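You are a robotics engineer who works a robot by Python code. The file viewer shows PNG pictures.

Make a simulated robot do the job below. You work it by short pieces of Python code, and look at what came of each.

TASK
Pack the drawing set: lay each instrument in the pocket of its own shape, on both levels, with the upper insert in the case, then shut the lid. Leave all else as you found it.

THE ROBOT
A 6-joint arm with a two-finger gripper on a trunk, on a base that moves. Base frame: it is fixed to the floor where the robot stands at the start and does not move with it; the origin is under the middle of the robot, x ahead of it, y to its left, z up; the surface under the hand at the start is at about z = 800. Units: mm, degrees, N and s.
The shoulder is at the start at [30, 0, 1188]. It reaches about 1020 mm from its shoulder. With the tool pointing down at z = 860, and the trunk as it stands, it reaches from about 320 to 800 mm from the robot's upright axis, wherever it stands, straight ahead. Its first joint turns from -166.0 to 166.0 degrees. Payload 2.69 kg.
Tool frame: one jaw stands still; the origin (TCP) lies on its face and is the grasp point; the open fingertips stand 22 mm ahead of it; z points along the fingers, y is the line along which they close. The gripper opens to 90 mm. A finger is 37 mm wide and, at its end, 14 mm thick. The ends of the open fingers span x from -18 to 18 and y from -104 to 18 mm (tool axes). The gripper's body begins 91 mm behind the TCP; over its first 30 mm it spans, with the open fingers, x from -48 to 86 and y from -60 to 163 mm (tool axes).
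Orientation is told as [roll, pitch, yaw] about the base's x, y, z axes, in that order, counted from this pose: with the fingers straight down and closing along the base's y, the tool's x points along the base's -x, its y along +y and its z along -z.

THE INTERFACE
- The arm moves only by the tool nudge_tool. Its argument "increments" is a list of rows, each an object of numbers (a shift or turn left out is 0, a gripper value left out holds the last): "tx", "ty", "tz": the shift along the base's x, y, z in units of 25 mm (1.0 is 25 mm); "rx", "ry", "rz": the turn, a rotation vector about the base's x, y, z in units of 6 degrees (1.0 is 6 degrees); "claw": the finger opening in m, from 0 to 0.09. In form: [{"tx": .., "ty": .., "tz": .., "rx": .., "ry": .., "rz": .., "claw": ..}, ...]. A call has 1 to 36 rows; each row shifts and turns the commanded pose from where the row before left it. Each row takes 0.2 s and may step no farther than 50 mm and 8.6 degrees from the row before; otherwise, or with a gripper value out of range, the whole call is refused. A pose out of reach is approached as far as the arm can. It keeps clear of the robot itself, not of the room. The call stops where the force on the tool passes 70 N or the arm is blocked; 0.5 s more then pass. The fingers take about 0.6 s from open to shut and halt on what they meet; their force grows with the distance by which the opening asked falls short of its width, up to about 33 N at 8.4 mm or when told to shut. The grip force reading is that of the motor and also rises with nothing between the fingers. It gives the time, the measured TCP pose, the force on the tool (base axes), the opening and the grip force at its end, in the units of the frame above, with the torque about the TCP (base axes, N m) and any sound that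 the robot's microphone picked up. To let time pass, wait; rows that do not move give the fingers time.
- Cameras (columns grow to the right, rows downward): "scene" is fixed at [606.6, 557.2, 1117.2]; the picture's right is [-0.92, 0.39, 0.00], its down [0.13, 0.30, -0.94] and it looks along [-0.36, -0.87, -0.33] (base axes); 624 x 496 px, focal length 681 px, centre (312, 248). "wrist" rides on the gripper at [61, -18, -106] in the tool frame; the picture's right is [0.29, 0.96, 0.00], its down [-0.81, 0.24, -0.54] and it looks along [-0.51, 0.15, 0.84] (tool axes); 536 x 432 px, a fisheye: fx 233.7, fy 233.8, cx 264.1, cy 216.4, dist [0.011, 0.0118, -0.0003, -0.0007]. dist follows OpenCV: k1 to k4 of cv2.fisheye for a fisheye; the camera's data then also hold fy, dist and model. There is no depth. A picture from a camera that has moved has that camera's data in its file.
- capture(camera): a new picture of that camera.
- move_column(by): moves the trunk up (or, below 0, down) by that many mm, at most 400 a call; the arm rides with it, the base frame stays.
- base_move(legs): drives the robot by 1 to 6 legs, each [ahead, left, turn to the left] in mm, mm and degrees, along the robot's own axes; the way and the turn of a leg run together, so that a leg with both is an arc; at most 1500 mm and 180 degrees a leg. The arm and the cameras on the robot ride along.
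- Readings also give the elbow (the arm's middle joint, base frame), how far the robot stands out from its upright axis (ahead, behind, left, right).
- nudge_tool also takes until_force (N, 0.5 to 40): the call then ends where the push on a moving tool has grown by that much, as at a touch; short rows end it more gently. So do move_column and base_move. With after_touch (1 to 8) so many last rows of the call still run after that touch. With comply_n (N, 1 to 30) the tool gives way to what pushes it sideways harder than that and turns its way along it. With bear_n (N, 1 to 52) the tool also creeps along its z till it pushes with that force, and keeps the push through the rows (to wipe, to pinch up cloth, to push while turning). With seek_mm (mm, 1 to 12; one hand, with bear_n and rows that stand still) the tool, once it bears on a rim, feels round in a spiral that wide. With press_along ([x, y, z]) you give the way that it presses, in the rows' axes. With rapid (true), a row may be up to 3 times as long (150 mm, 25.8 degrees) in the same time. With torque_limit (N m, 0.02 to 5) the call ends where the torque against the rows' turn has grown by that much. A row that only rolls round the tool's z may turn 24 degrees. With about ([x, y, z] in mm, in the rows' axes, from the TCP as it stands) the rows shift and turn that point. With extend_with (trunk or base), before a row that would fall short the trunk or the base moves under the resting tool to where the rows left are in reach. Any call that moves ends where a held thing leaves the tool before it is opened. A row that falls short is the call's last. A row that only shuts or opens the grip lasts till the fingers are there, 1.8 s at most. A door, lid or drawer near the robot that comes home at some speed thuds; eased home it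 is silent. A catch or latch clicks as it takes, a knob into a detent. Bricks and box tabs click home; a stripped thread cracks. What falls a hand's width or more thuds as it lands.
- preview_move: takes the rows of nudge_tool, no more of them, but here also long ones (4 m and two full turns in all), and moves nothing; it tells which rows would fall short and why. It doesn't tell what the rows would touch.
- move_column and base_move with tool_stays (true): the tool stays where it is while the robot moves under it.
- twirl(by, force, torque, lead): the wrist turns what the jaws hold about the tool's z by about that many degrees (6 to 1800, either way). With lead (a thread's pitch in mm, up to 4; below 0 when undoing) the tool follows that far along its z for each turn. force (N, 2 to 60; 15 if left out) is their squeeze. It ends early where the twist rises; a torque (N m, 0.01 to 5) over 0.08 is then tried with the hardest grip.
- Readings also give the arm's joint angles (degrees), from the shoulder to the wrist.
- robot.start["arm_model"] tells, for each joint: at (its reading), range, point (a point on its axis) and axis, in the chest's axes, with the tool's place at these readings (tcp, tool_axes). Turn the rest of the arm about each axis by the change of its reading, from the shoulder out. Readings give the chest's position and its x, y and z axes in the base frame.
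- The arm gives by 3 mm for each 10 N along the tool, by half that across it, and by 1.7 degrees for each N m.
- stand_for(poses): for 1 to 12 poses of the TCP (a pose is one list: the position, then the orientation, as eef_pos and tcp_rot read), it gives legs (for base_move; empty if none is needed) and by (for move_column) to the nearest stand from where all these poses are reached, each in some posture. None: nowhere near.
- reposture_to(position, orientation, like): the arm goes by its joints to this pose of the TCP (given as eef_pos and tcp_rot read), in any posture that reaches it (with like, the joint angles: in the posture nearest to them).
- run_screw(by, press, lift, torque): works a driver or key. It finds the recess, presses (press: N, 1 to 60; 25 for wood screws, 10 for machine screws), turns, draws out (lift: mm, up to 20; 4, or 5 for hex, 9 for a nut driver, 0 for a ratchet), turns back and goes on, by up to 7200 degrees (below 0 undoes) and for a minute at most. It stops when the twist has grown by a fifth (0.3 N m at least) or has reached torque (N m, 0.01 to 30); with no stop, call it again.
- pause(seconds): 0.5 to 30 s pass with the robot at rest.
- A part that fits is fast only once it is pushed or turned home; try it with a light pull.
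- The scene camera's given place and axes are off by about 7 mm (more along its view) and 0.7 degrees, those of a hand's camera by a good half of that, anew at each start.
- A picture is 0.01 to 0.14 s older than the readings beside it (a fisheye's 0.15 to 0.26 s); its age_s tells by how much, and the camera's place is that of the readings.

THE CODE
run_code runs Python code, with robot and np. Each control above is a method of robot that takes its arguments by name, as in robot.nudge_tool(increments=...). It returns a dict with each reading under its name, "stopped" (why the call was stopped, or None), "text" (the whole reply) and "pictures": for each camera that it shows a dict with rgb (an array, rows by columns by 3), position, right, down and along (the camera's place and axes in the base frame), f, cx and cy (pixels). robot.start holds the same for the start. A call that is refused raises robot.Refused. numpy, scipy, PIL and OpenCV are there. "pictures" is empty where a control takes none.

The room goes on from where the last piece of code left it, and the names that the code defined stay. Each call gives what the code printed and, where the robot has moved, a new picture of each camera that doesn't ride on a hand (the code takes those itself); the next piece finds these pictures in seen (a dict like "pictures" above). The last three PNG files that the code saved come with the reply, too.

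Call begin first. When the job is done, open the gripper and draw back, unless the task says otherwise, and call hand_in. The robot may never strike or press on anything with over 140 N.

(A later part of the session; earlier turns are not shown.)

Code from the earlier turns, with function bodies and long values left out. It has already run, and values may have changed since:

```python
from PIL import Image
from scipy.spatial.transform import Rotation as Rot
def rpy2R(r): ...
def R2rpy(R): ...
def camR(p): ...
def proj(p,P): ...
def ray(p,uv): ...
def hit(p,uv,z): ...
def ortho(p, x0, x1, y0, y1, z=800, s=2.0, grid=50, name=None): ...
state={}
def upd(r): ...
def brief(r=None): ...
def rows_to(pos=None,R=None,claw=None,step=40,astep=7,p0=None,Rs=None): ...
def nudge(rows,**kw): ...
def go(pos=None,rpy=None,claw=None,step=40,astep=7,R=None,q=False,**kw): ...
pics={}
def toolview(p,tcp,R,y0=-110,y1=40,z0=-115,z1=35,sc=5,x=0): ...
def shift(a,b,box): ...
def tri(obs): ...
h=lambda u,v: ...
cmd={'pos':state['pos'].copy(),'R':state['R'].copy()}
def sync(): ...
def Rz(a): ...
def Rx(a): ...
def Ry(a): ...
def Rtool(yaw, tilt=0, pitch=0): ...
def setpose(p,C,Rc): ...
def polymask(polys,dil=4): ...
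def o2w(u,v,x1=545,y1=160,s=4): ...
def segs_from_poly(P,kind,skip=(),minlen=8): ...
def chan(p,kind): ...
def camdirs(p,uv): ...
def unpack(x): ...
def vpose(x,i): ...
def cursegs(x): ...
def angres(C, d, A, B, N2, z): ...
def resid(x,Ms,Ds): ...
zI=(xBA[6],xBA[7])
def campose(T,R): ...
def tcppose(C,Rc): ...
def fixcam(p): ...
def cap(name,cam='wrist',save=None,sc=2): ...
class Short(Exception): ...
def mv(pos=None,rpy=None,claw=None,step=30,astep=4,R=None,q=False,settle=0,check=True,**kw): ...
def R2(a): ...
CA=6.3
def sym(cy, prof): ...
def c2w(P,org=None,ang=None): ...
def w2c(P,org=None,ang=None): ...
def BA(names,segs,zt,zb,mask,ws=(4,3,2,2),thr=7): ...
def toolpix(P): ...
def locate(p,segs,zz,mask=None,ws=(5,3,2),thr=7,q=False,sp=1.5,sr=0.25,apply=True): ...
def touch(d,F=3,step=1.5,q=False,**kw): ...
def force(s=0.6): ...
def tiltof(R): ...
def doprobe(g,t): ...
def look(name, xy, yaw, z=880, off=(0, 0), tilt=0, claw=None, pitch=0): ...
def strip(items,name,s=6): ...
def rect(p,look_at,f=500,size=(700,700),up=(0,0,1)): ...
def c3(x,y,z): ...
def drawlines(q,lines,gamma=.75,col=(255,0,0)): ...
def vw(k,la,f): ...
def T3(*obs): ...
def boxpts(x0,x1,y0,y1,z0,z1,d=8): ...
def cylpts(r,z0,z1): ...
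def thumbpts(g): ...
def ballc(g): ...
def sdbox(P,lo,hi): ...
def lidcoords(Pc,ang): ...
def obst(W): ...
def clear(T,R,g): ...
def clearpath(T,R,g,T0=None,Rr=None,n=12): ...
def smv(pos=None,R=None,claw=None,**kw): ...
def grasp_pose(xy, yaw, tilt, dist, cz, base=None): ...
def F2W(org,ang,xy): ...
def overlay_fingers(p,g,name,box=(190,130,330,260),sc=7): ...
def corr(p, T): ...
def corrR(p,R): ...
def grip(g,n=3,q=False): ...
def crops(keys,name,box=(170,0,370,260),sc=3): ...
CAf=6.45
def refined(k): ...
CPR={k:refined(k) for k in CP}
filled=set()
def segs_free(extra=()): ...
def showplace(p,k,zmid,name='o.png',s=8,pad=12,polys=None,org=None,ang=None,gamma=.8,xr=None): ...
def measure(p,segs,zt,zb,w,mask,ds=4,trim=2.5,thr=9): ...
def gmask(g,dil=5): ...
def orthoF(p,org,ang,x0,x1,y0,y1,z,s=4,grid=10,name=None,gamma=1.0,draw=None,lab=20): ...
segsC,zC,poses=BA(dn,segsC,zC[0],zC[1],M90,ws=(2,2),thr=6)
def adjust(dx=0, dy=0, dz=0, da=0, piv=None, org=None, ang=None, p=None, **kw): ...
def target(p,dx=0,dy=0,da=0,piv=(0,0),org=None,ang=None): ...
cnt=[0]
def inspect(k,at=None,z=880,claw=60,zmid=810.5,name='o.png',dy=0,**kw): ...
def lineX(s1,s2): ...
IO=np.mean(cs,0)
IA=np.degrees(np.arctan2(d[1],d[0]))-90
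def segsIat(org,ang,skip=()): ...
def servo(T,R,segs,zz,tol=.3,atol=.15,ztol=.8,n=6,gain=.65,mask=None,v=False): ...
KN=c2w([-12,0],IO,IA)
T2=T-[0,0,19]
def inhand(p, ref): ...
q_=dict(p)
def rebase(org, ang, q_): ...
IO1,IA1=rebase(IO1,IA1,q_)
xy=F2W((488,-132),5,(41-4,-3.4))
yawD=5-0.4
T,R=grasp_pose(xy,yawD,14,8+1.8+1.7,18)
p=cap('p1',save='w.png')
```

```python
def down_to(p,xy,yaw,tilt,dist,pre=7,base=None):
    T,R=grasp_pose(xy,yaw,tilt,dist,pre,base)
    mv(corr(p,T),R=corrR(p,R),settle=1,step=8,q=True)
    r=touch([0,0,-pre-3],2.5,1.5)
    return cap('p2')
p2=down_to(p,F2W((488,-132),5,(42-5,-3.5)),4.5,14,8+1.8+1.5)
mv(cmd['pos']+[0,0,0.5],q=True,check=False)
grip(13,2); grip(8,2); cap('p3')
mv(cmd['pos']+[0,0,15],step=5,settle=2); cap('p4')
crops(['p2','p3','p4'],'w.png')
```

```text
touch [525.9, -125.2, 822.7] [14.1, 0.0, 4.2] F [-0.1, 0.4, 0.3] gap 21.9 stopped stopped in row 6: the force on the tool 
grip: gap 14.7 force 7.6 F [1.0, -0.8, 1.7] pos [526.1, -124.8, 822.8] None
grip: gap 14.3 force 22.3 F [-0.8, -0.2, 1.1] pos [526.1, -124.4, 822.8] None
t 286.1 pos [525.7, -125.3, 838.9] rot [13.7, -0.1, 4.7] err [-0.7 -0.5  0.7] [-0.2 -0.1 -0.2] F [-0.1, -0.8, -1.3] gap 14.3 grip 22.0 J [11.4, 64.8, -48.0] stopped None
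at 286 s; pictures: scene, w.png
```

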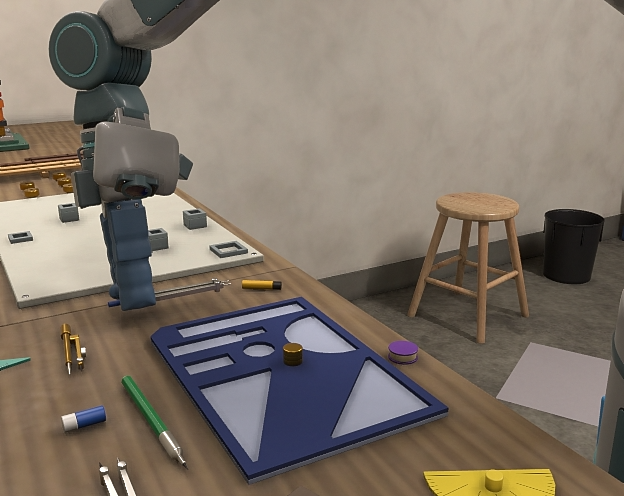

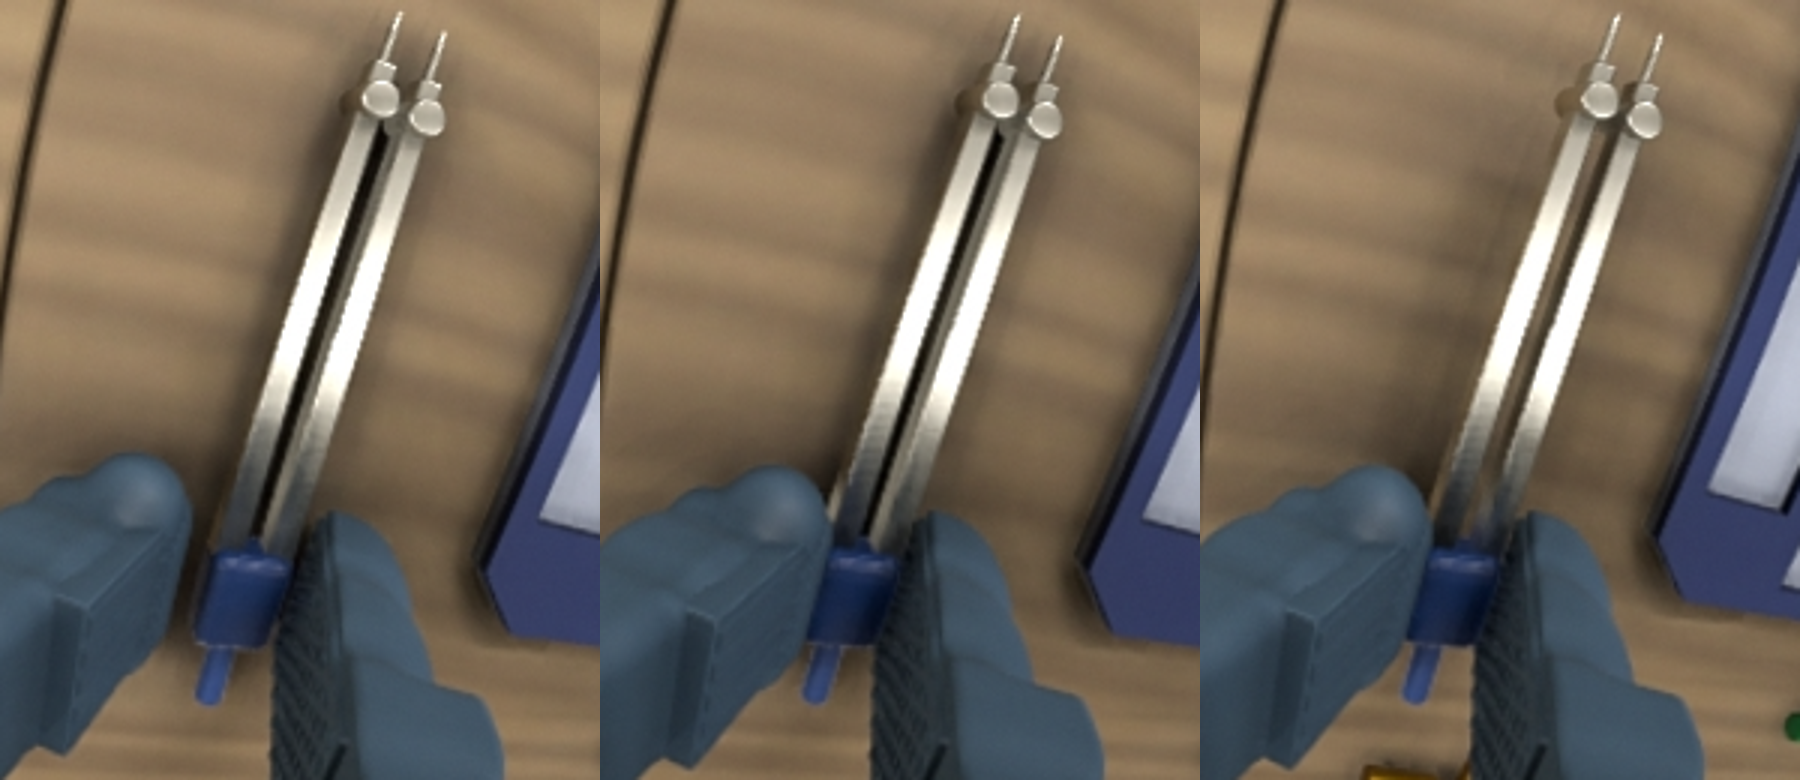

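```python
locate(pics['p3'],segsIat(IO1,IA1),zI,thr=5,ws=(6,3,2))
HZ=22.9
def carry(k,pt,yaw,tilt,dist,h=10,via=True,z=905):
    T,R=grasp_pose(c2w(pt),yaw,tilt,dist,h,base=809.5)
    smv(np.r_[cmd['pos'][:2],z],q=True)
    if via: smv([530,300,z],R,q=True)
    smv(np.r_[T[:2],880],R,q=True)
    print(clearpath(T,R,state['r']['finger_gap']))
    mv(T,settle=2,step=15)
    p=cap('q1'); locate(p,segs_free([k]),zC,thr=5); return p
p=carry('div',(32.2-5,52.85),CAf,14,9.5,10)
showplace(p,'div',p['tcp'][2]-HZ+6.3,pad=25,xr=(-88,70));
```

```text
loc n 385 inl 383 med 0.07 dv [ 0.96 -1.97 -0.59  0.05 -0.15 -0.16] sd [0.16 0.25 0.32] TCP [ 527.06 -126.37  822.21]
({}, {})
t 294.7 pos [602.6, 471.4, 840.2] rot [13.9, 0.2, 6.2] err [-1.2  0.7 -0.6] [-0.1  0.2 -0.2] F [0.0, -0.9, -0.6] gap 14.3 grip 21.8 J [17.9, 50.2, -0.3] stopped None 
loc n 325 inl 323 med 0.09 dv [-0.2  -1.53 -1.65 -0.01  0.05 -0.37] sd [0.14 0.05 0.15] TCP [602.4  469.87 838.55]
at 295 s; pictures: scene, o.png
```

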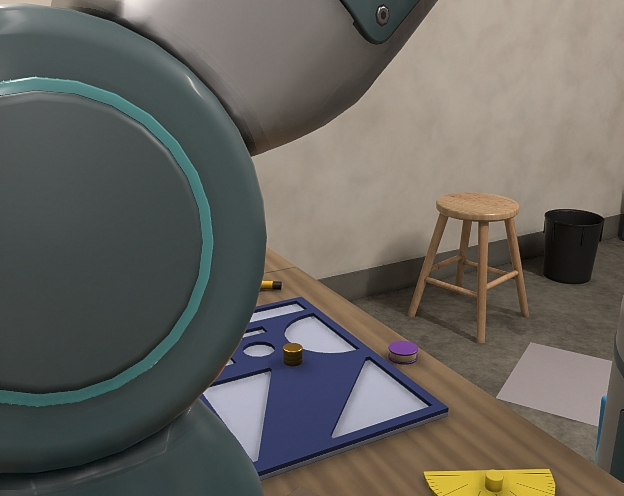

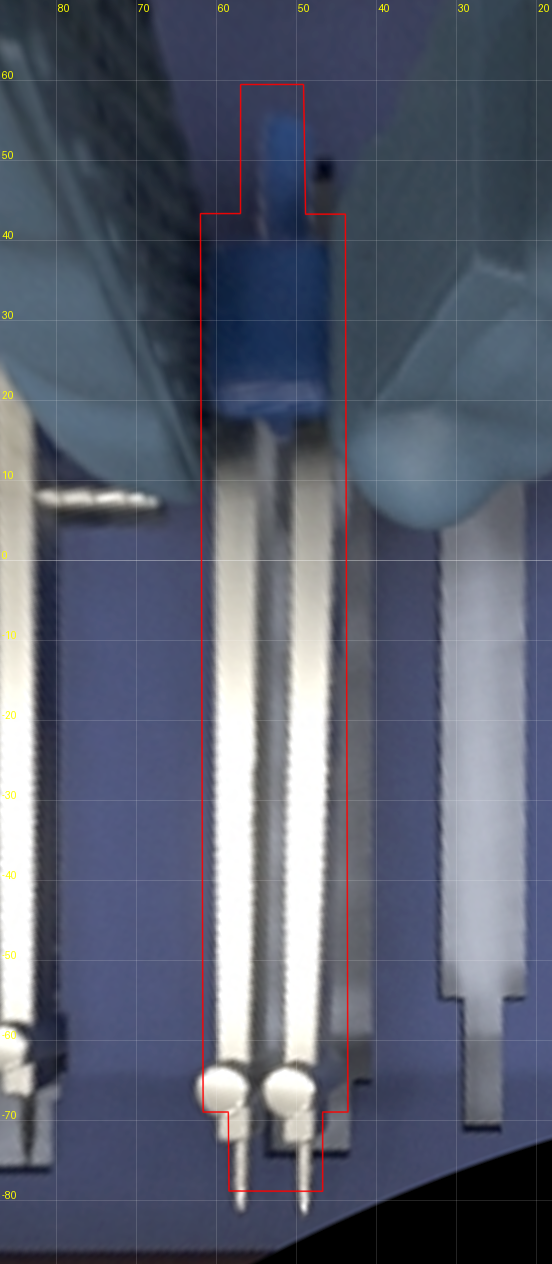

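```python
Tt,Rt=target(p,4.0,0,0.85,(-48,53)); Tt[2]=809.5+HZ+2
p=servo(Tt,Rt,segs_free(['div']),zC)
showplace(p,'div',p['tcp'][2]-HZ+6.3,pad=25,xr=(-88,70));
```

```text
servo 6 [-0.26 -0.04  0.26] [-0.31  0.17  0.33]
at 300 s; pictures: scene, o.png
```

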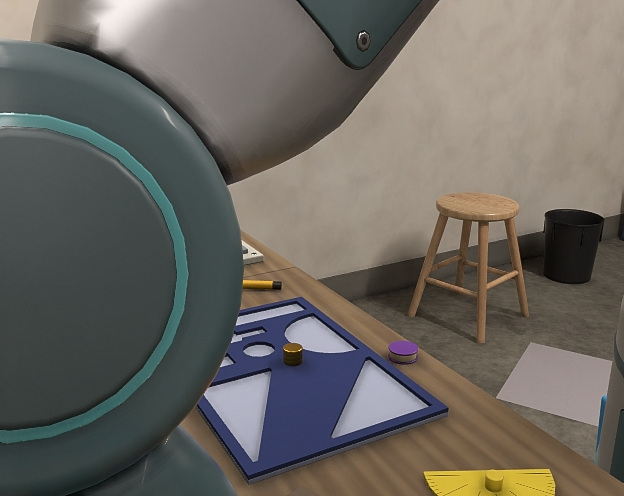

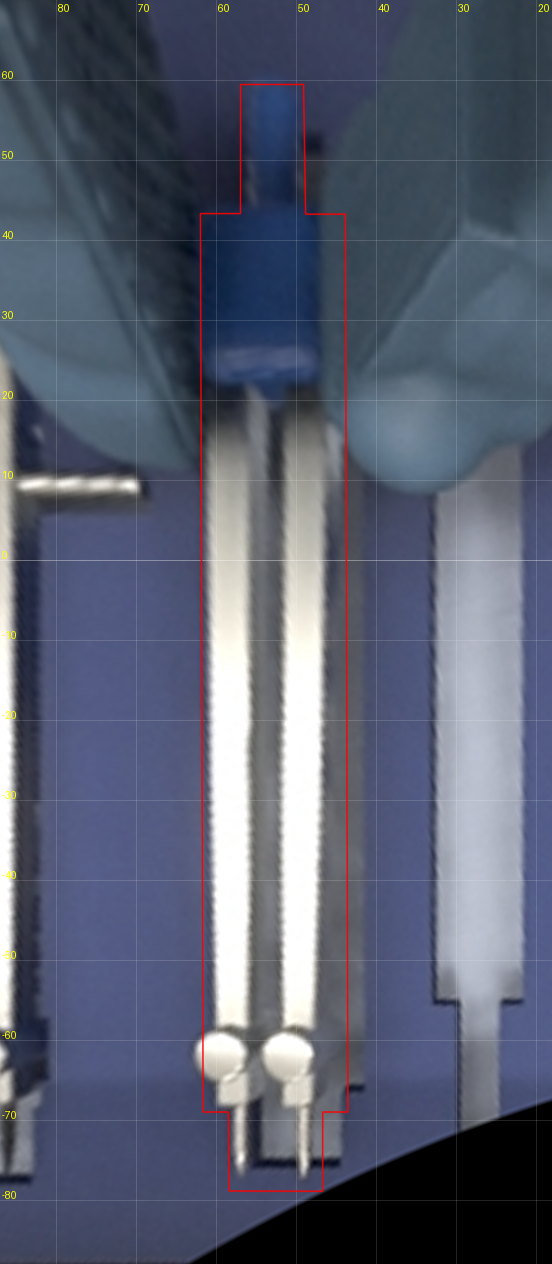

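```python
def servo2(T,R,segs,zz,ends=(-25,100),tol=.35,ztol=.8,n=14,v=False,mask=None):
    # ends: extent of the held thing along the tool's x
    for i in range(n+1):
        cnt[0]+=1; p=cap('sv%d'%(cnt[0]%20)); res=locate(p,segs,zz,thr=5,q=True,mask=mask)
        if res is None: raise Short('lost')
        E=[(T+R@np.array([x_,-6,17.]))-(p['tcp']+p['R']@np.array([x_,-6,17.])) for x_ in ends]
        m=max(np.linalg.norm(e_[:2]) for e_ in E); e=T-p['tcp']; er=Rot.from_matrix(R@p['R'].T).as_rotvec(degrees=True)
        done=(m<tol*(1+i/12) and abs(e[2])<ztol) or i==n
        if v or done: print('  servo',i,'worst',m.round(2),e.round(2),er.round(2),'F',state['r']['ft_force'])
        if np.linalg.norm(e)>14: raise Short('far off %s'%e)
        if done: return p
        er[:2]*=(np.abs(er[:2])>.35); g_=0.9 if np.linalg.norm(e)>2.0 else .55
        mv(cmd['pos']+g_*e,R=Rot.from_rotvec(.6*er,degrees=True).as_matrix()@cmd['R'],q=True,settle=2,step=5,check=False)
def release(g,up=14):
    r=grip(g,2); cap('q5')
    mv(cmd['pos']+[0,0,up],step=4,q=True,check=False)
    mv(cmd['pos']+[0,0,25],q=True)
def inspect2(k,zmid,dy=-110,at=None,z=885,s=7,dx=0,**kw):
    p,a=inspect(k,at=at,z=z,zmid=zmid,name=None,s=s,**kw)
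    smv(cmd['pos']+np.r_[R2(CA)@[dx,dy],0],settle=2,q=True); p2=cap('j_'+k); locate(p2,segs_free([k]),zC,thr=5)
    c=CPR[k].mean(0)
    for q_ in (p,p2): print('cam slope',((c-w2c(q_['position']))/(q_['position'][2]-zmid)).round(2))
    Image.fromarray(np.hstack([a,showplace(p2,k,zmid,name=None,s=s,**kw)])).save('o.png')
Tt[:2]+=R2(CA)@[-0.2,0]; Tt[2]=809.5+HZ+0.8
p=servo2(Tt,Rt,segs_free(['div']),zC,v=True)
release(18.5)
inspect2('div',812)
crops([k for k in pics if pics[k] is p]+['q5'],'w.png')
```

```text
servo 0 worst 0.87 [-0.49 -0.07 -0.86] [-0.28  0.14  0.34] F [-0.8, -0.5, 0.2]
  servo 1 worst 0.85 [-0.5  -0.03 -0.91] [-0.31  0.16  0.34] F [-0.1, 0.5, -0.5]
  servo 2 worst 0.84 [ 0.27  0.6  -0.31] [-0.3   0.14 -0.18] F [-0.3, 0.2, -1.1]
  servo 3 worst 0.98 [-0.42  0.6   0.47] [-0.31  0.15 -0.19] F [0.1, -0.5, -0.6]
  servo 4 worst 0.46 [ 0.42 -0.11 -0.36] [-0.31  0.18 -0.17] F [0.0, 0.3, -0.5]
grip: gap 18.5 force 0.0 F [-0.1, -0.8, -0.4] pos [605.8, 471.3, 835.6] None
loc n 487 inl 480 med 0.09 dv [-0.22  0.89  0.41  0.12 -0.09 -0.3 ] sd [0.28 0.08 0.22] TCP [609.08 485.99 884.31]
loc n 570 inl 565 med 0.08 dv [-1.96 -0.86 -0.28  0.11 -0.09 -0.23] sd [0.13 0.09 0.07] TCP [621.84 375.54 882.92]
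cam slope [ 0.09 -0.  ]
cam slope [0.09 0.63]
at 308 s; pictures: scene, o.png, w.png
```

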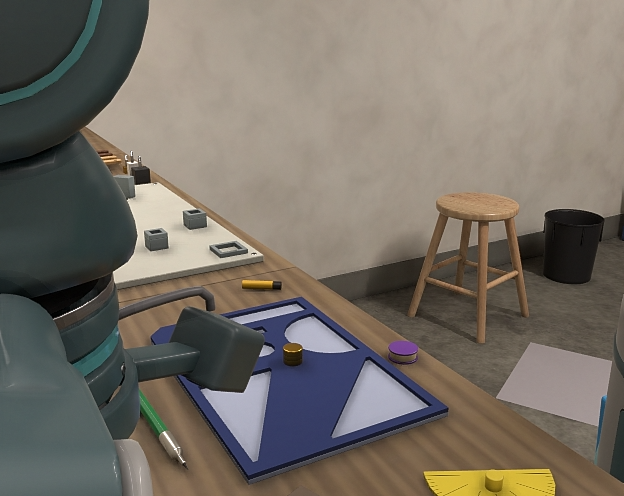

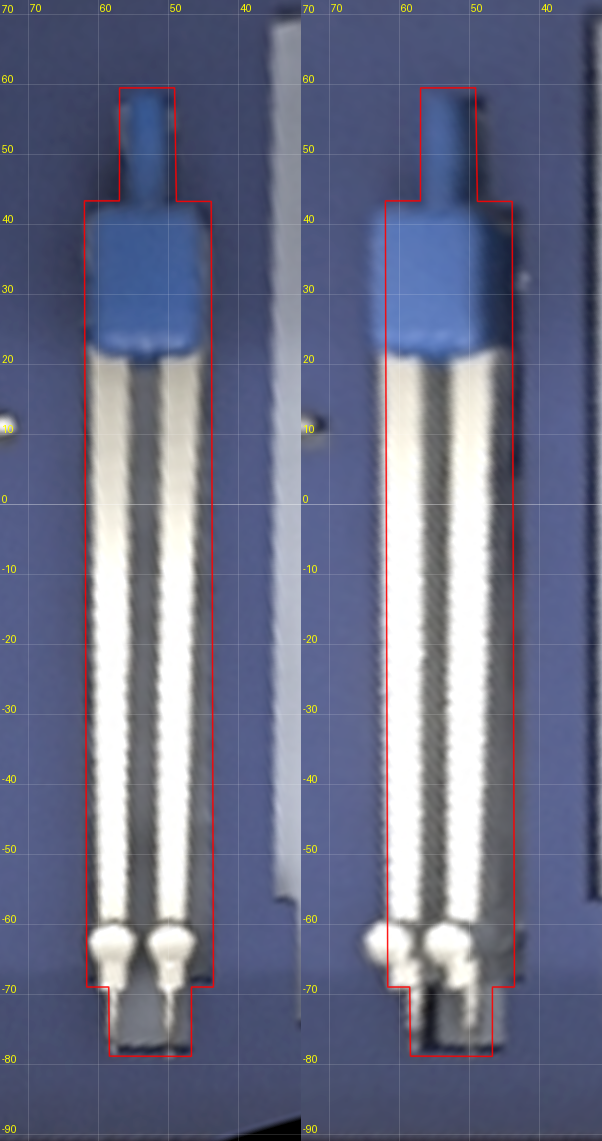

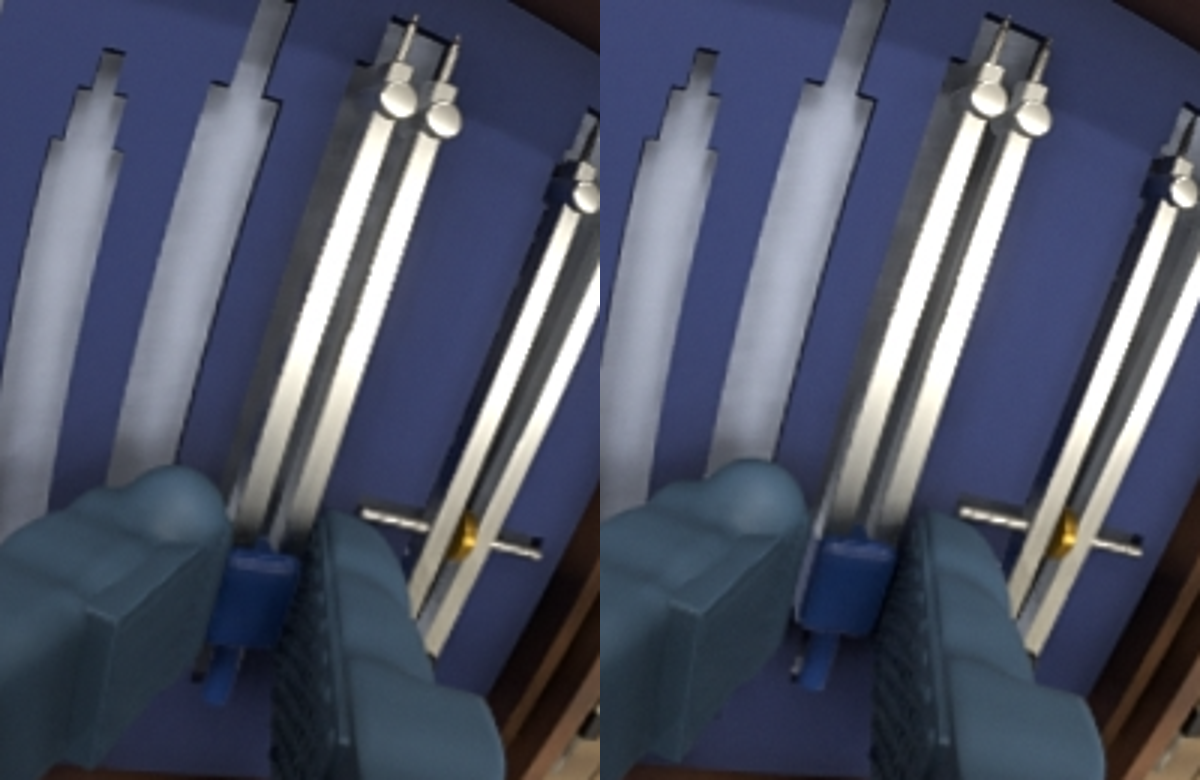

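```python
filled.add('div')
smv([560,200,915],Rtool(-30),q=True,claw=8)
r=upd(robot.move_column(by=-75,tool_stays=True)); brief(r); print(r['trunk travel left (down, up)']); sync()
xy=F2W((543,80),-82,(4,2.9))
T,R=grasp_pose(xy,-81.5,31,7.6+2,18)
smv(np.r_[T[:2],905],Rtool(-81.5,10),q=True)
smv(np.r_[T[:2],895],R,astep=2)
smv(T,settle=2,step=12)
p=cap('p1',save='w.png')
locate(p,segsIat(IO1,IA1),zI,thr=5,ws=(6,3,2))
orthoF(p,(543,80),-82,-75,85,-30,25,804,8,name='o.png',gamma=.85,lab=10);
```

```text
t 312.9 pos [555.7, 200.2, 913.4] rot [-0.1, -0.2, -30.4] F [-0.7, 0.6, 0.2] T [0.0, -0.02, -0.02] gap 8.5 grip 0.2 J [2.6, 24.6, 0.0, 94.0, -0.2, 61.1, 27.9] stopped None
[-12.0, 528.0]
t 319.2 pos [544.6, 75.4, 894.6] rot [31.0, 0.1, -81.6] err [-0.1 -0.8 -0.4] [ 0.1  0.  -0.1] F [1.2, 0.4, -0.5] gap 8.5 grip 0.1 J [38.7, 24.7, 27.4] stopped None 
t 321.2 pos [545.4, 77.6, 838.1] rot [31.0, 0.1, -81.6] err [0.7 1.4 1.6] [ 0.1  0.  -0.1] F [0.1, 0.1, 1.0] gap 8.5 grip 0.0 J [53.5, 18.8, 11.6] stopped None 
loc n 102 inl 101 med 0.08 dv [ 0.21 -1.21 -1.71  0.03 -0.04  0.1 ] sd [0.18 0.2  0.38] TCP [545.61  76.39 836.39]
at 321 s; pictures: scene, w.png, o.png
```

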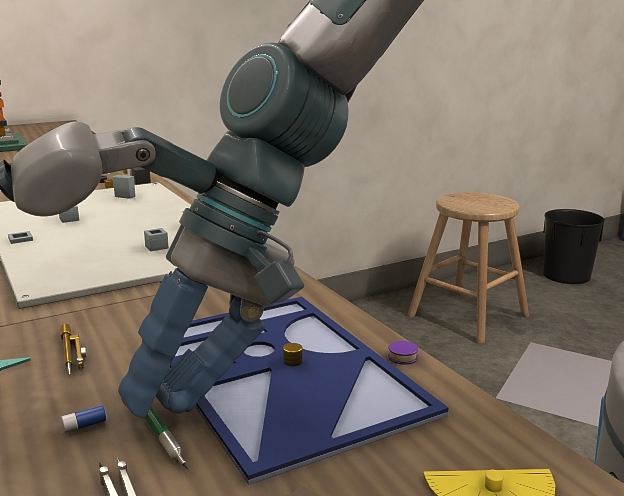

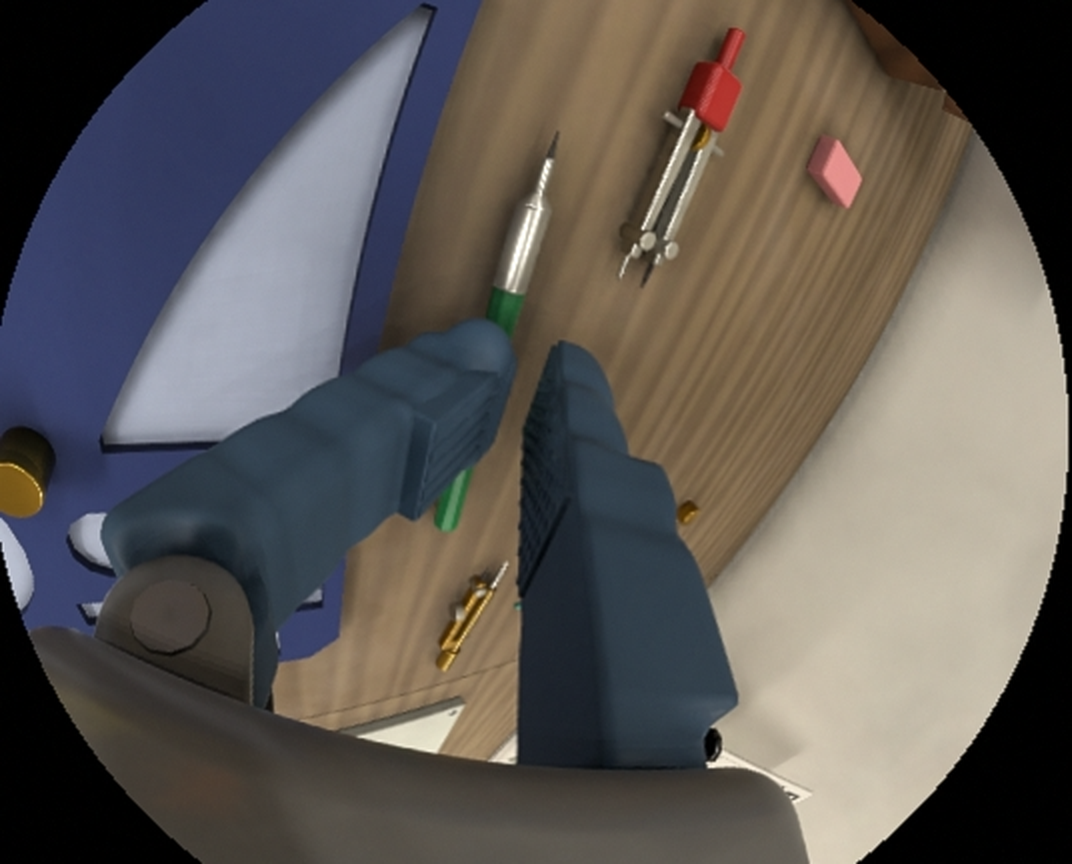

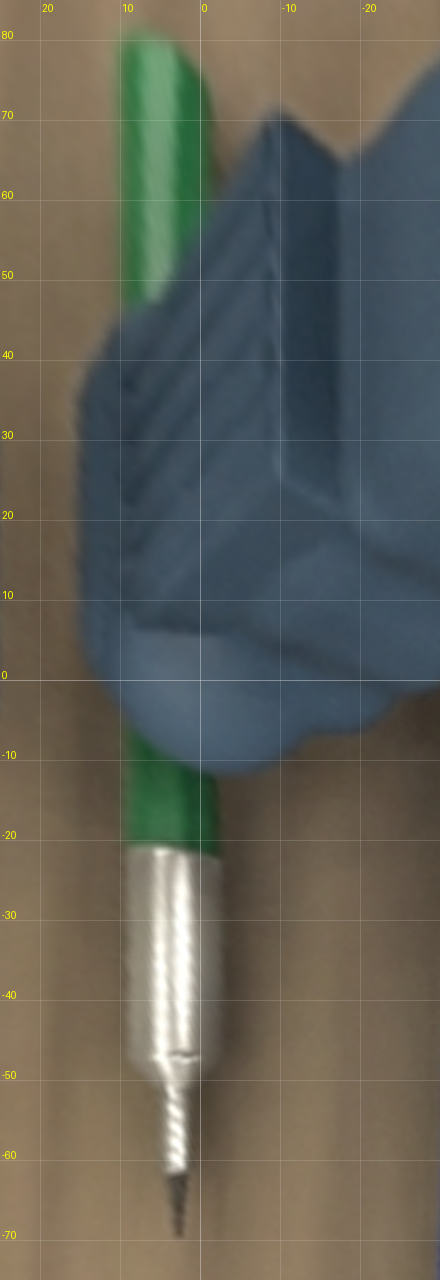

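```python
p2=down_to(p,F2W((543,80),-82,(4,3.2)),-81.35,31,9.0,pre=9)
locate(p2,segsIat(IO1,IA1),zI,thr=5,ws=(6,3,2))
def closedown(seq):
    for g,dz in seq:
        r=nudge([dict(claw=g/1000),dict(tz=dz/25),dict(),dict()]); cmd['pos']=cmd['pos']+[0,0,dz]
        print('g',g,'gap',r['finger_gap'],'grip',r['grasp_force'],'F',r['ft_force'],'pos',r['eef_pos'],r['stopped'])
closedown([(4.5,-2.0)]); cap('p3a'); locate(pics['p3a'],segsIat(IO1,IA1),zI,thr=5,ws=(6,3,2))
closedown([(1.0,-0.7)]); cap('p3'); locate(pics['p3'],segsIat(IO1,IA1),zI,thr=5,ws=(6,3,2))
mv(cmd['pos']+[0,0,8],step=2,settle=2); cap('p4')
crops(['p2','p3a','p3','p4'],'w.png',box=(190,50,340,280))
```

```text
touch [544.5, 75.4, 821.8] [31.0, 0.0, -81.6] F [-0.6, -0.4, 1.2] gap 8.0 stopped stopped in row 7: the force on the tool 
loc n 102 inl 99 med 0.09 dv [ 0.57  0.42 -0.86  0.08 -0.03  0.13] sd [0.12 0.22 0.35] TCP [545.07  75.82 820.94]
g 4.5 gap 9.8 grip 0.1 F [3.7, 1.0, 9.6] pos [544.7, 76.0, 823.5] None
loc n 99 inl 96 med 0.08 dv [ 1.24 -0.29 -1.13  0.16 -0.03 -0.02] sd [0.13 0.24 0.38] TCP [545.94  75.71 822.37]
g 1.0 gap 0.2 grip 25.8 F [-0.4, 1.2, -0.1] pos [543.7, 75.5, 820.4] None
loc n 99 inl 96 med 0.06 dv [ 1.19 -0.21 -1.81  0.06 -0.04  0.06] sd [0.12 0.22 0.34] TCP [544.89  75.29 818.59]
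t 328.0 pos [545.8, 75.4, 826.6] rot [31.1, -0.1, -81.5] err [ 2.3 -0.5 -0.5] [ 0.  -0.1 -0.1] F [-0.4, -0.6, -0.7] gap 0.2 grip 25.3 J [58.2, 17.7, 6.6] stopped None
at 328 s; pictures: scene, w.png
```

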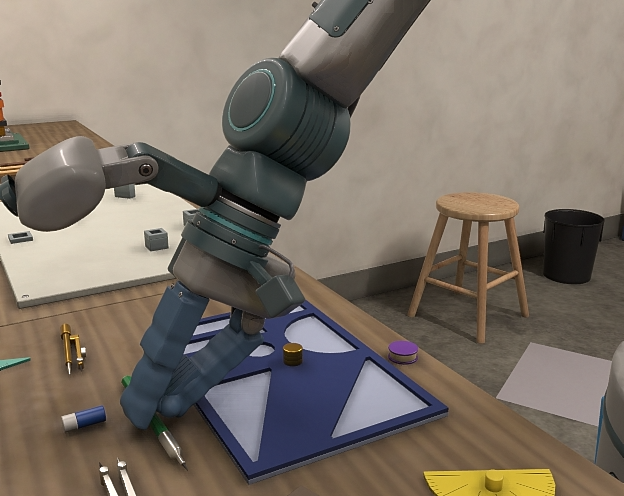

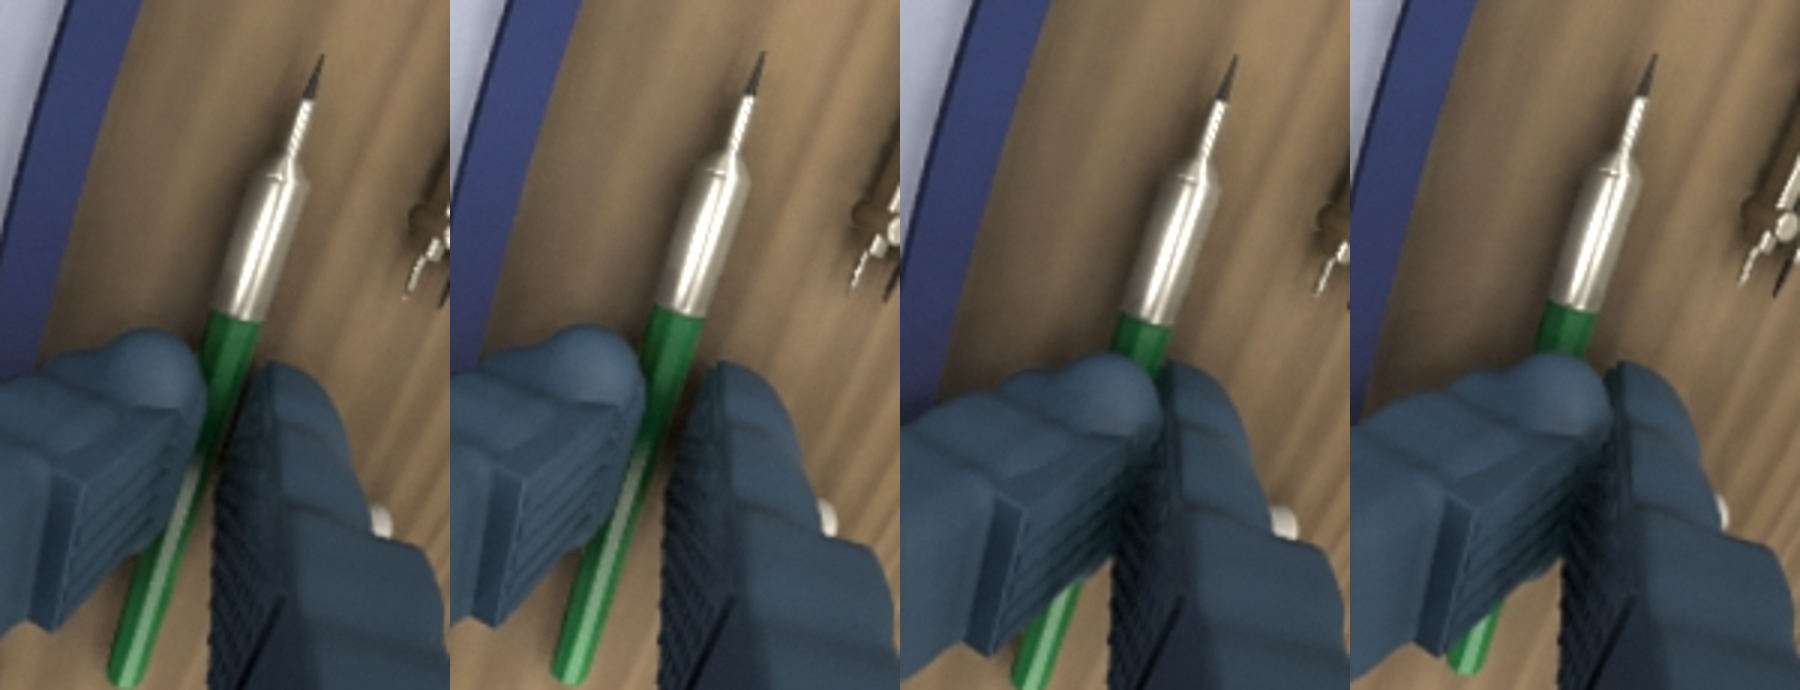

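```python
mv(cmd['pos']+[0,0,14],step=5,q=True)
grip(14,1); grip(5,3)
T,R=grasp_pose(F2W((543,80),-82,(4,3.2)),-81.35,38,8.5,16)
mv(T,R=R,astep=2,settle=2)
p=cap('p1'); locate(p,segsIat(IO1,IA1),zI,thr=5,ws=(6,3,2))
locate(pics['p4'],segsIat(IO1,IA1),zI,thr=5,ws=(6,3,2))
Image.fromarray(np.hstack([orthoF(pics[k],(543,80),-82,-75,85,-15,20,804.3,8,gamma=.85,lab=10) for k in ('p2','p3','p4','p1')])).save('o.png')
```

```text
grip: gap 14.3 force 0.0 F [-0.5, 0.1, 0.5] pos [543.6, 74.8, 840.0] None
grip: gap 5.7 force 0.1 F [0.7, 0.5, -1.2] pos [543.6, 74.5, 839.8] None
t 332.3 pos [541.1, 74.5, 833.1] rot [37.8, 0.0, -81.3] err [-0.6 -1.2  0.2] [-0.   0.2  0. ] F [0.6, 0.3, -0.4] gap 5.7 grip 0.1 J [87.1, 19.2, -23.3] stopped None 
loc n 90 inl 90 med 0.05 dv [ 2.02  0.77 -1.57 -0.03 -0.04 -0.09] sd [0.25 0.31 0.61] TCP [543.12  75.27 831.53]
loc n 94 inl 93 med 0.07 dv [-0.7   0.49 -0.04 -0.07 -0.01 -0.07] sd [0.18 0.28 0.6 ] TCP [545.1   75.89 826.56]
at 332 s; pictures: scene, o.png
```

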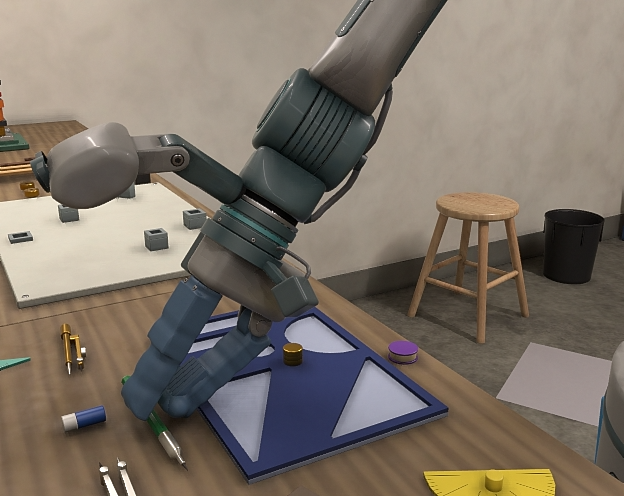

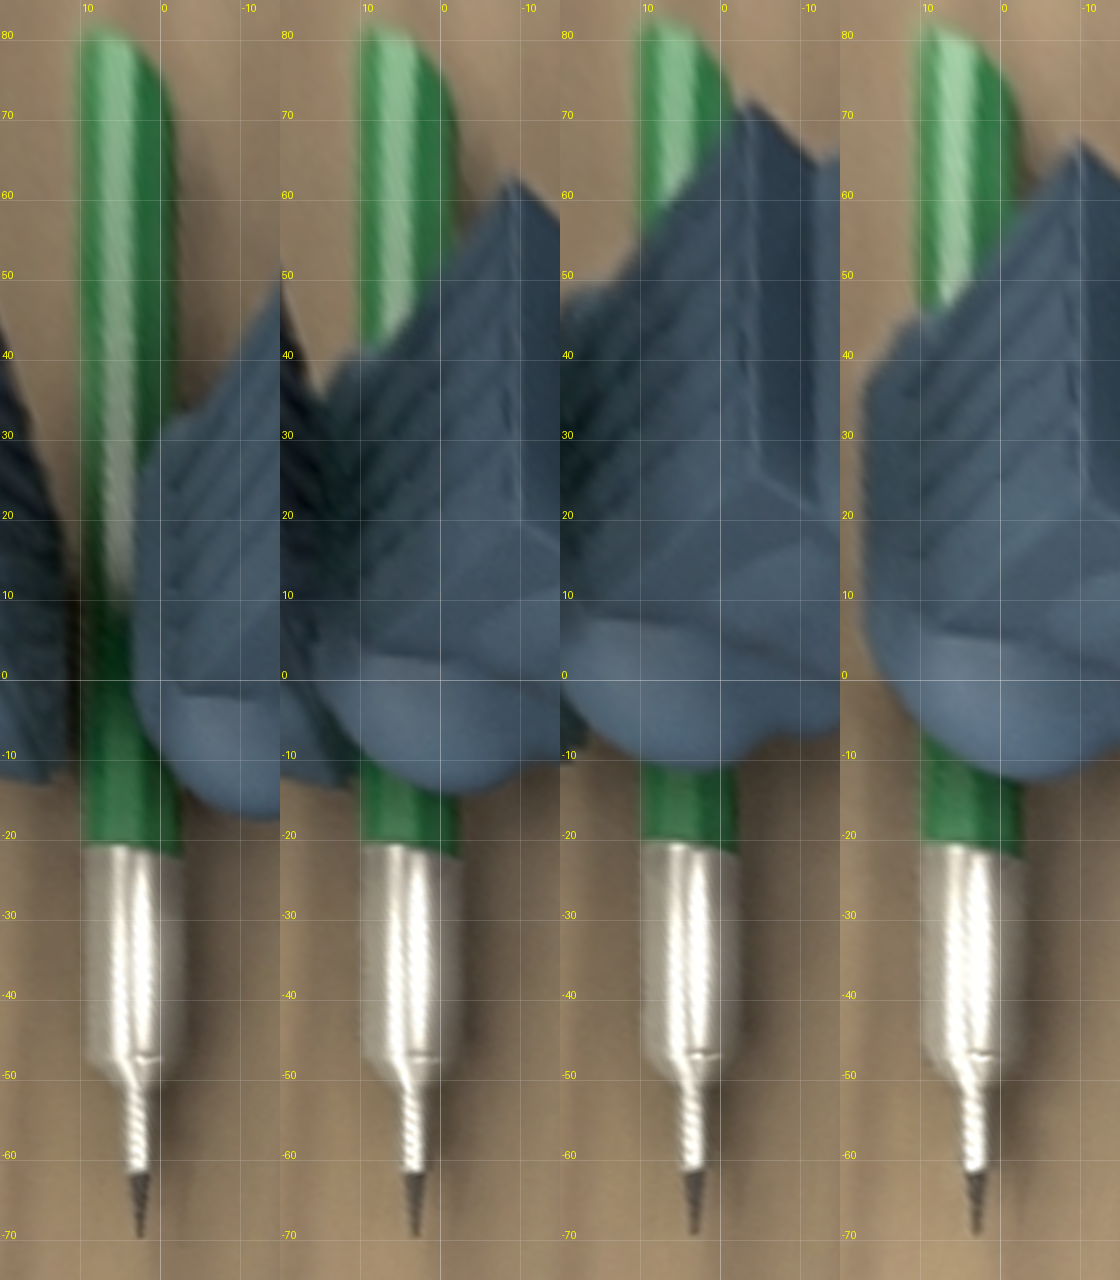

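```python
p2=down_to(p,F2W((543,80),-82,(4,3.6)),-81.35,38,8.6,pre=9)
sI=segsIat(IO1,IA1)
locate(p2,sI,zI,thr=5,ws=(6,3,2))
for i in range(3):
    mv(cmd['pos']+[0,0,-1.2],q=True,check=False,settle=1); r=state['r']
    pp=cap('p3a'); locate(pp,sI,zI,thr=5,q=True); print(pp['tcp'].round(2),r['ft_force'],r['finger_gap'],r['grasp_force'])
grip(0,3); cap('p3'); locate(pics['p3'],sI,zI,thr=5)
mv(cmd['pos']+[0,0,9],step=1.5,settle=2); cap('p4'); locate(pics['p4'],sI,zI,thr=5)
crops(['p2','p3a','p3','p4'],'w.png',box=(190,50,340,280))
```

```text
touch [540.0, 75.9, 820.7] [38.1, -0.2, -81.3] F [0.1, -0.6, 2.3] gap 5.1 stopped stopped in row 7: the force on the tool 
loc n 102 inl 102 med 0.05 dv [ 2.08 -0.55 -0.41 -0.01 -0.06 -0.07] sd [0.14 0.19 0.3 ] TCP [542.08  75.35 820.29]
[542.01  75.28 820.23] [1.3, 0.5, 2.6] 5.1 0.0
[541.59  75.31 820.01] [1.2, -2.1, 5.4] 4.6 0.0
[541.33  75.32 819.76] [-0.6, -1.8, 10.1] 4.6 0.0
grip: gap 0.0 force 25.2 F [1.4, 0.7, 5.6] pos [541.2, 75.9, 819.5] None
loc n 100 inl 100 med 0.05 dv [ 1.08 -0.11 -1.38 -0.19 -0.1  -0.06] sd [0.15 0.21 0.32] TCP [542.28  75.79 818.12]
t 339.4 pos [542.0, 75.0, 824.8] rot [38.2, -0.1, -81.4] err [ 1.1 -1.3 -1.3] [-0.1 -0.1 -0.1] F [0.4, -0.2, 0.3] gap 0.0 grip 25.4 J [92.2, 19.2, -28.6] stopped None 
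loc n 100 inl 100 med 0.07 dv [ 0.47  1.    0.32 -0.08 -0.04 -0.04] sd [0.16 0.22 0.31] TCP [542.47  76.   825.12]
at 339 s; pictures: scene, w.png
```

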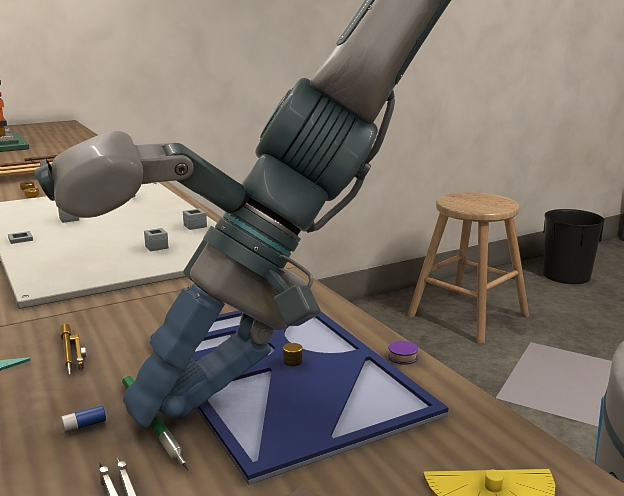

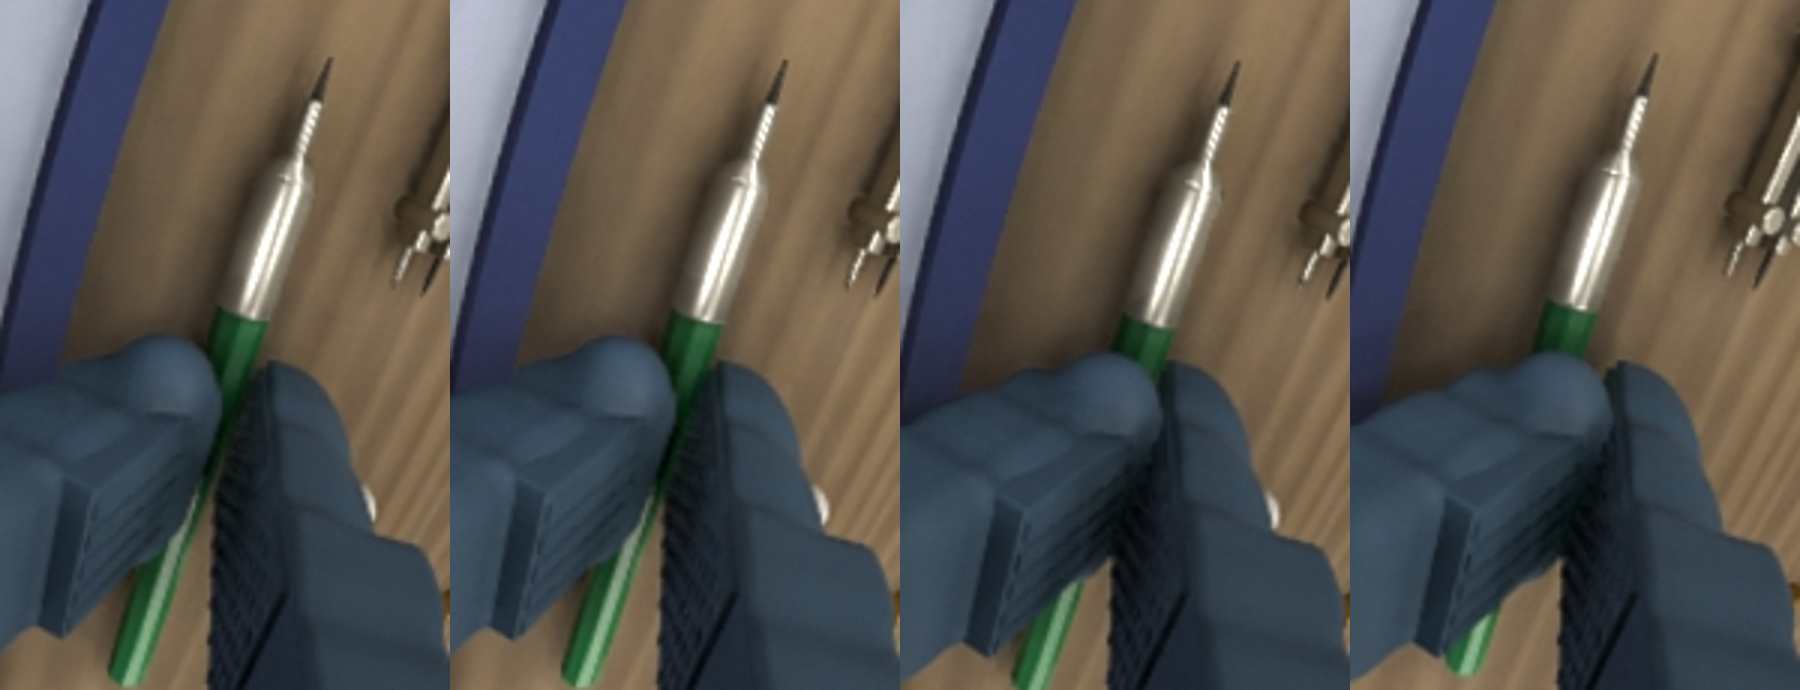

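```python
mv(cmd['pos']+[0,0,8],step=5,q=True,check=False)
grip(12,1); grip(2.0,3)
p=cap('p1'); locate(p,sI,zI,thr=5,ws=(6,3,2))
p2=down_to(p,F2W((543,80),-82,(4,3.8)),-81.35,38,8.6,pre=7)
locate(p2,sI,zI,thr=5,ws=(6,3,2))
for i in range(3):
    mv(cmd['pos']+[0,0,-1.3],q=True,check=False,settle=1); r=state['r']
    pp=cap('p3a'); locate(pp,sI,zI,thr=5,q=True); print(pp['tcp'].round(2),r['ft_force'],r['finger_gap'],r['grasp_force'])
grip(0,5); cap('p3'); locate(pics['p3'],sI,zI,thr=5)
mv(cmd['pos']+[0,0,11],step=1.5,settle=2); cap('p4'); locate(pics['p4'],sI,zI,thr=5)
crops(['p2','p3a','p3','p4'],'w.png',box=(190,50,340,280))
```

```text
grip: gap 11.9 force 0.1 F [-0.2, 0.2, -0.8] pos [540.4, 76.1, 834.3] None
grip: gap 1.8 force 0.0 F [-0.7, -0.5, -0.2] pos [540.4, 75.7, 834.0] None
loc n 95 inl 94 med 0.07 dv [ 1.63  0.71  0.89 -0.03 -0.01  0.04] sd [0.26 0.3  0.62] TCP [542.03  76.41 834.89]
touch [542.6, 74.4, 818.9] [38.1, -0.1, -81.5] F [0.5, -0.1, 1.4] gap 1.8 stopped stopped in row 5: the force on the tool 
loc n 102 inl 102 med 0.05 dv [-0.29  0.91 -0.23  0.02 -0.06  0.05] sd [0.14 0.19 0.29] TCP [542.31  75.31 818.67]
[542.73  76.13 818.31] [-2.0, 1.3, 7.7] 0.8 0.0
[542.92  75.99 817.74] [2.3, 0.3, 4.8] 0.1 0.0
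[543.32  75.89 817.21] [2.0, -0.3, 7.6] 0.1 10.9
grip: gap 0.1 force 26.7 F [1.1, -0.1, 8.3] pos [542.8, 76.3, 817.6] None
loc n 100 inl 100 med 0.06 dv [ 0.36 -0.37 -0.62 -0.03 -0.05 -0.03] sd [0.14 0.19 0.28] TCP [543.16  75.93 816.98]
t 350.0 pos [542.0, 74.5, 819.7] rot [38.2, 0.3, -81.3] err [0. 0. 0.] [0. 0. 0.] F [-0.5, -0.1, 0.3] gap 0.1 grip 6.2 J [93.6, 19.7, -30.3] stopped stopped in row 5: the held thing left the tool; the commanded pose is now the measured one 
Traceback (most recent call last):
  File "code52", line 11, in <module>
    mv(cmd['pos']+[0,0,11],step=1.5,settle=2); cap('p4'); locate(pics['p4'],sI,zI,thr=5)
    ~~^^^^^^^^^^^^^^^^^^^^^^^^^^^^^^^^^^^^^^^
  File "code19", line 34, in mv
    if r['stopped'] and not kw: raise Short(r['text'])
                                ^^^^^^^^^^^^^^^^^^^^^^
Short: t: 350.0
eef_pos: [542.0, 74.5, 819.7]
tcp_rot: [38.2, 0.3, -81.3]
ft_force: [-0.5, -0.1, 0.3]
torque: [0.01, -0.05, -0.02]
finger_gap: 0.1
grasp_force: 6.2
joint angles: [23.8, 23.3, 0.0, 124.3, 93.6, 19.7, -30.3]
elbow: [179.1, 146.1, 1306.2]
joints allow a turn about the tool's z of: [200.0, -140.0]
trunk travel left (down, up): [-15.0, 525.0]
robot x, y, heading: [-28.6, 223.7, -0.3]
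stands out: [647.0, 270.0, 270.0, 270.0]
chest position: [-28.7, 224.9, 945.4]
chest axes: [[1.0, -0.0004, -0.0026], [0.0004, 1.0, 0.0009], [0.0026, -0.0009, 1.0]]
stopped in row 5: the held thing left the tool; the commanded pose is now the measured one
at 350 s; pictures: scene
```

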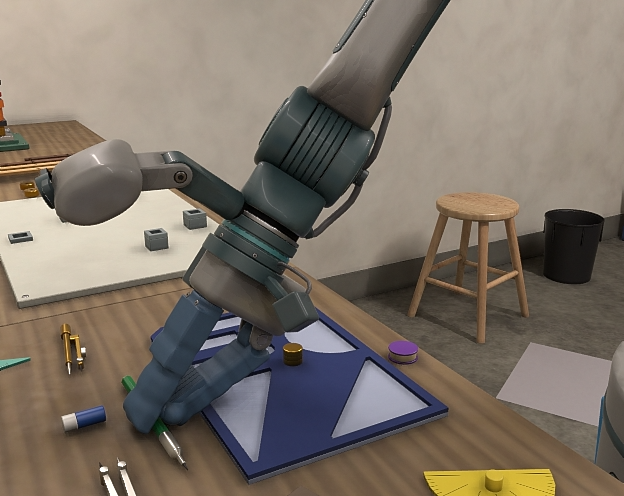

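```python
mv(cmd['pos']+[0,0,25],step=8,q=True,check=False)
grip(38,1)
smv(cmd['pos']+[0,0,55],q=True)
smv([520,70,905],Rtool(-60,5),astep=2.5,q=True)
smv([420,60,905],Rtool(6,7),q=True)
T,R=grasp_pose((302,62),6,7,14+1.7+3,26)
smv(np.r_[T[:2],900],R,q=True)
smv(T,settle=2,step=15)
p=cap('p1',save='w.png'); locate(p,sI,zI,thr=5,ws=(6,3,2))
orthoF(p,(302,62),6,-30,40,-35,35,812,8,name='o.png',gamma=.85,lab=10);
```

```text
grip: gap 37.7 force 0.1 F [-1.5, 0.6, 2.7] pos [541.4, 75.9, 844.0] None
Traceback (most recent call last):
  File "code53", line 4, in <module>
    smv(cmd['pos']+[0,0,55],q=True)
    ~~~^^^^^^^^^^^^^^^^^^^^^^^^^^^^
  File "code29", line 44, in smv
    if (b and min(b.values())<8) or (f and min(f.values())<3): raise Short('clearance %s %s'%(b,f))
                                                               ^^^^^^^^^^^^^^^^^^^^^^^^^^^^^^^^^^^^
Short: clearance {} {'table': 0.5}
at 352 s; pictures: scene
```

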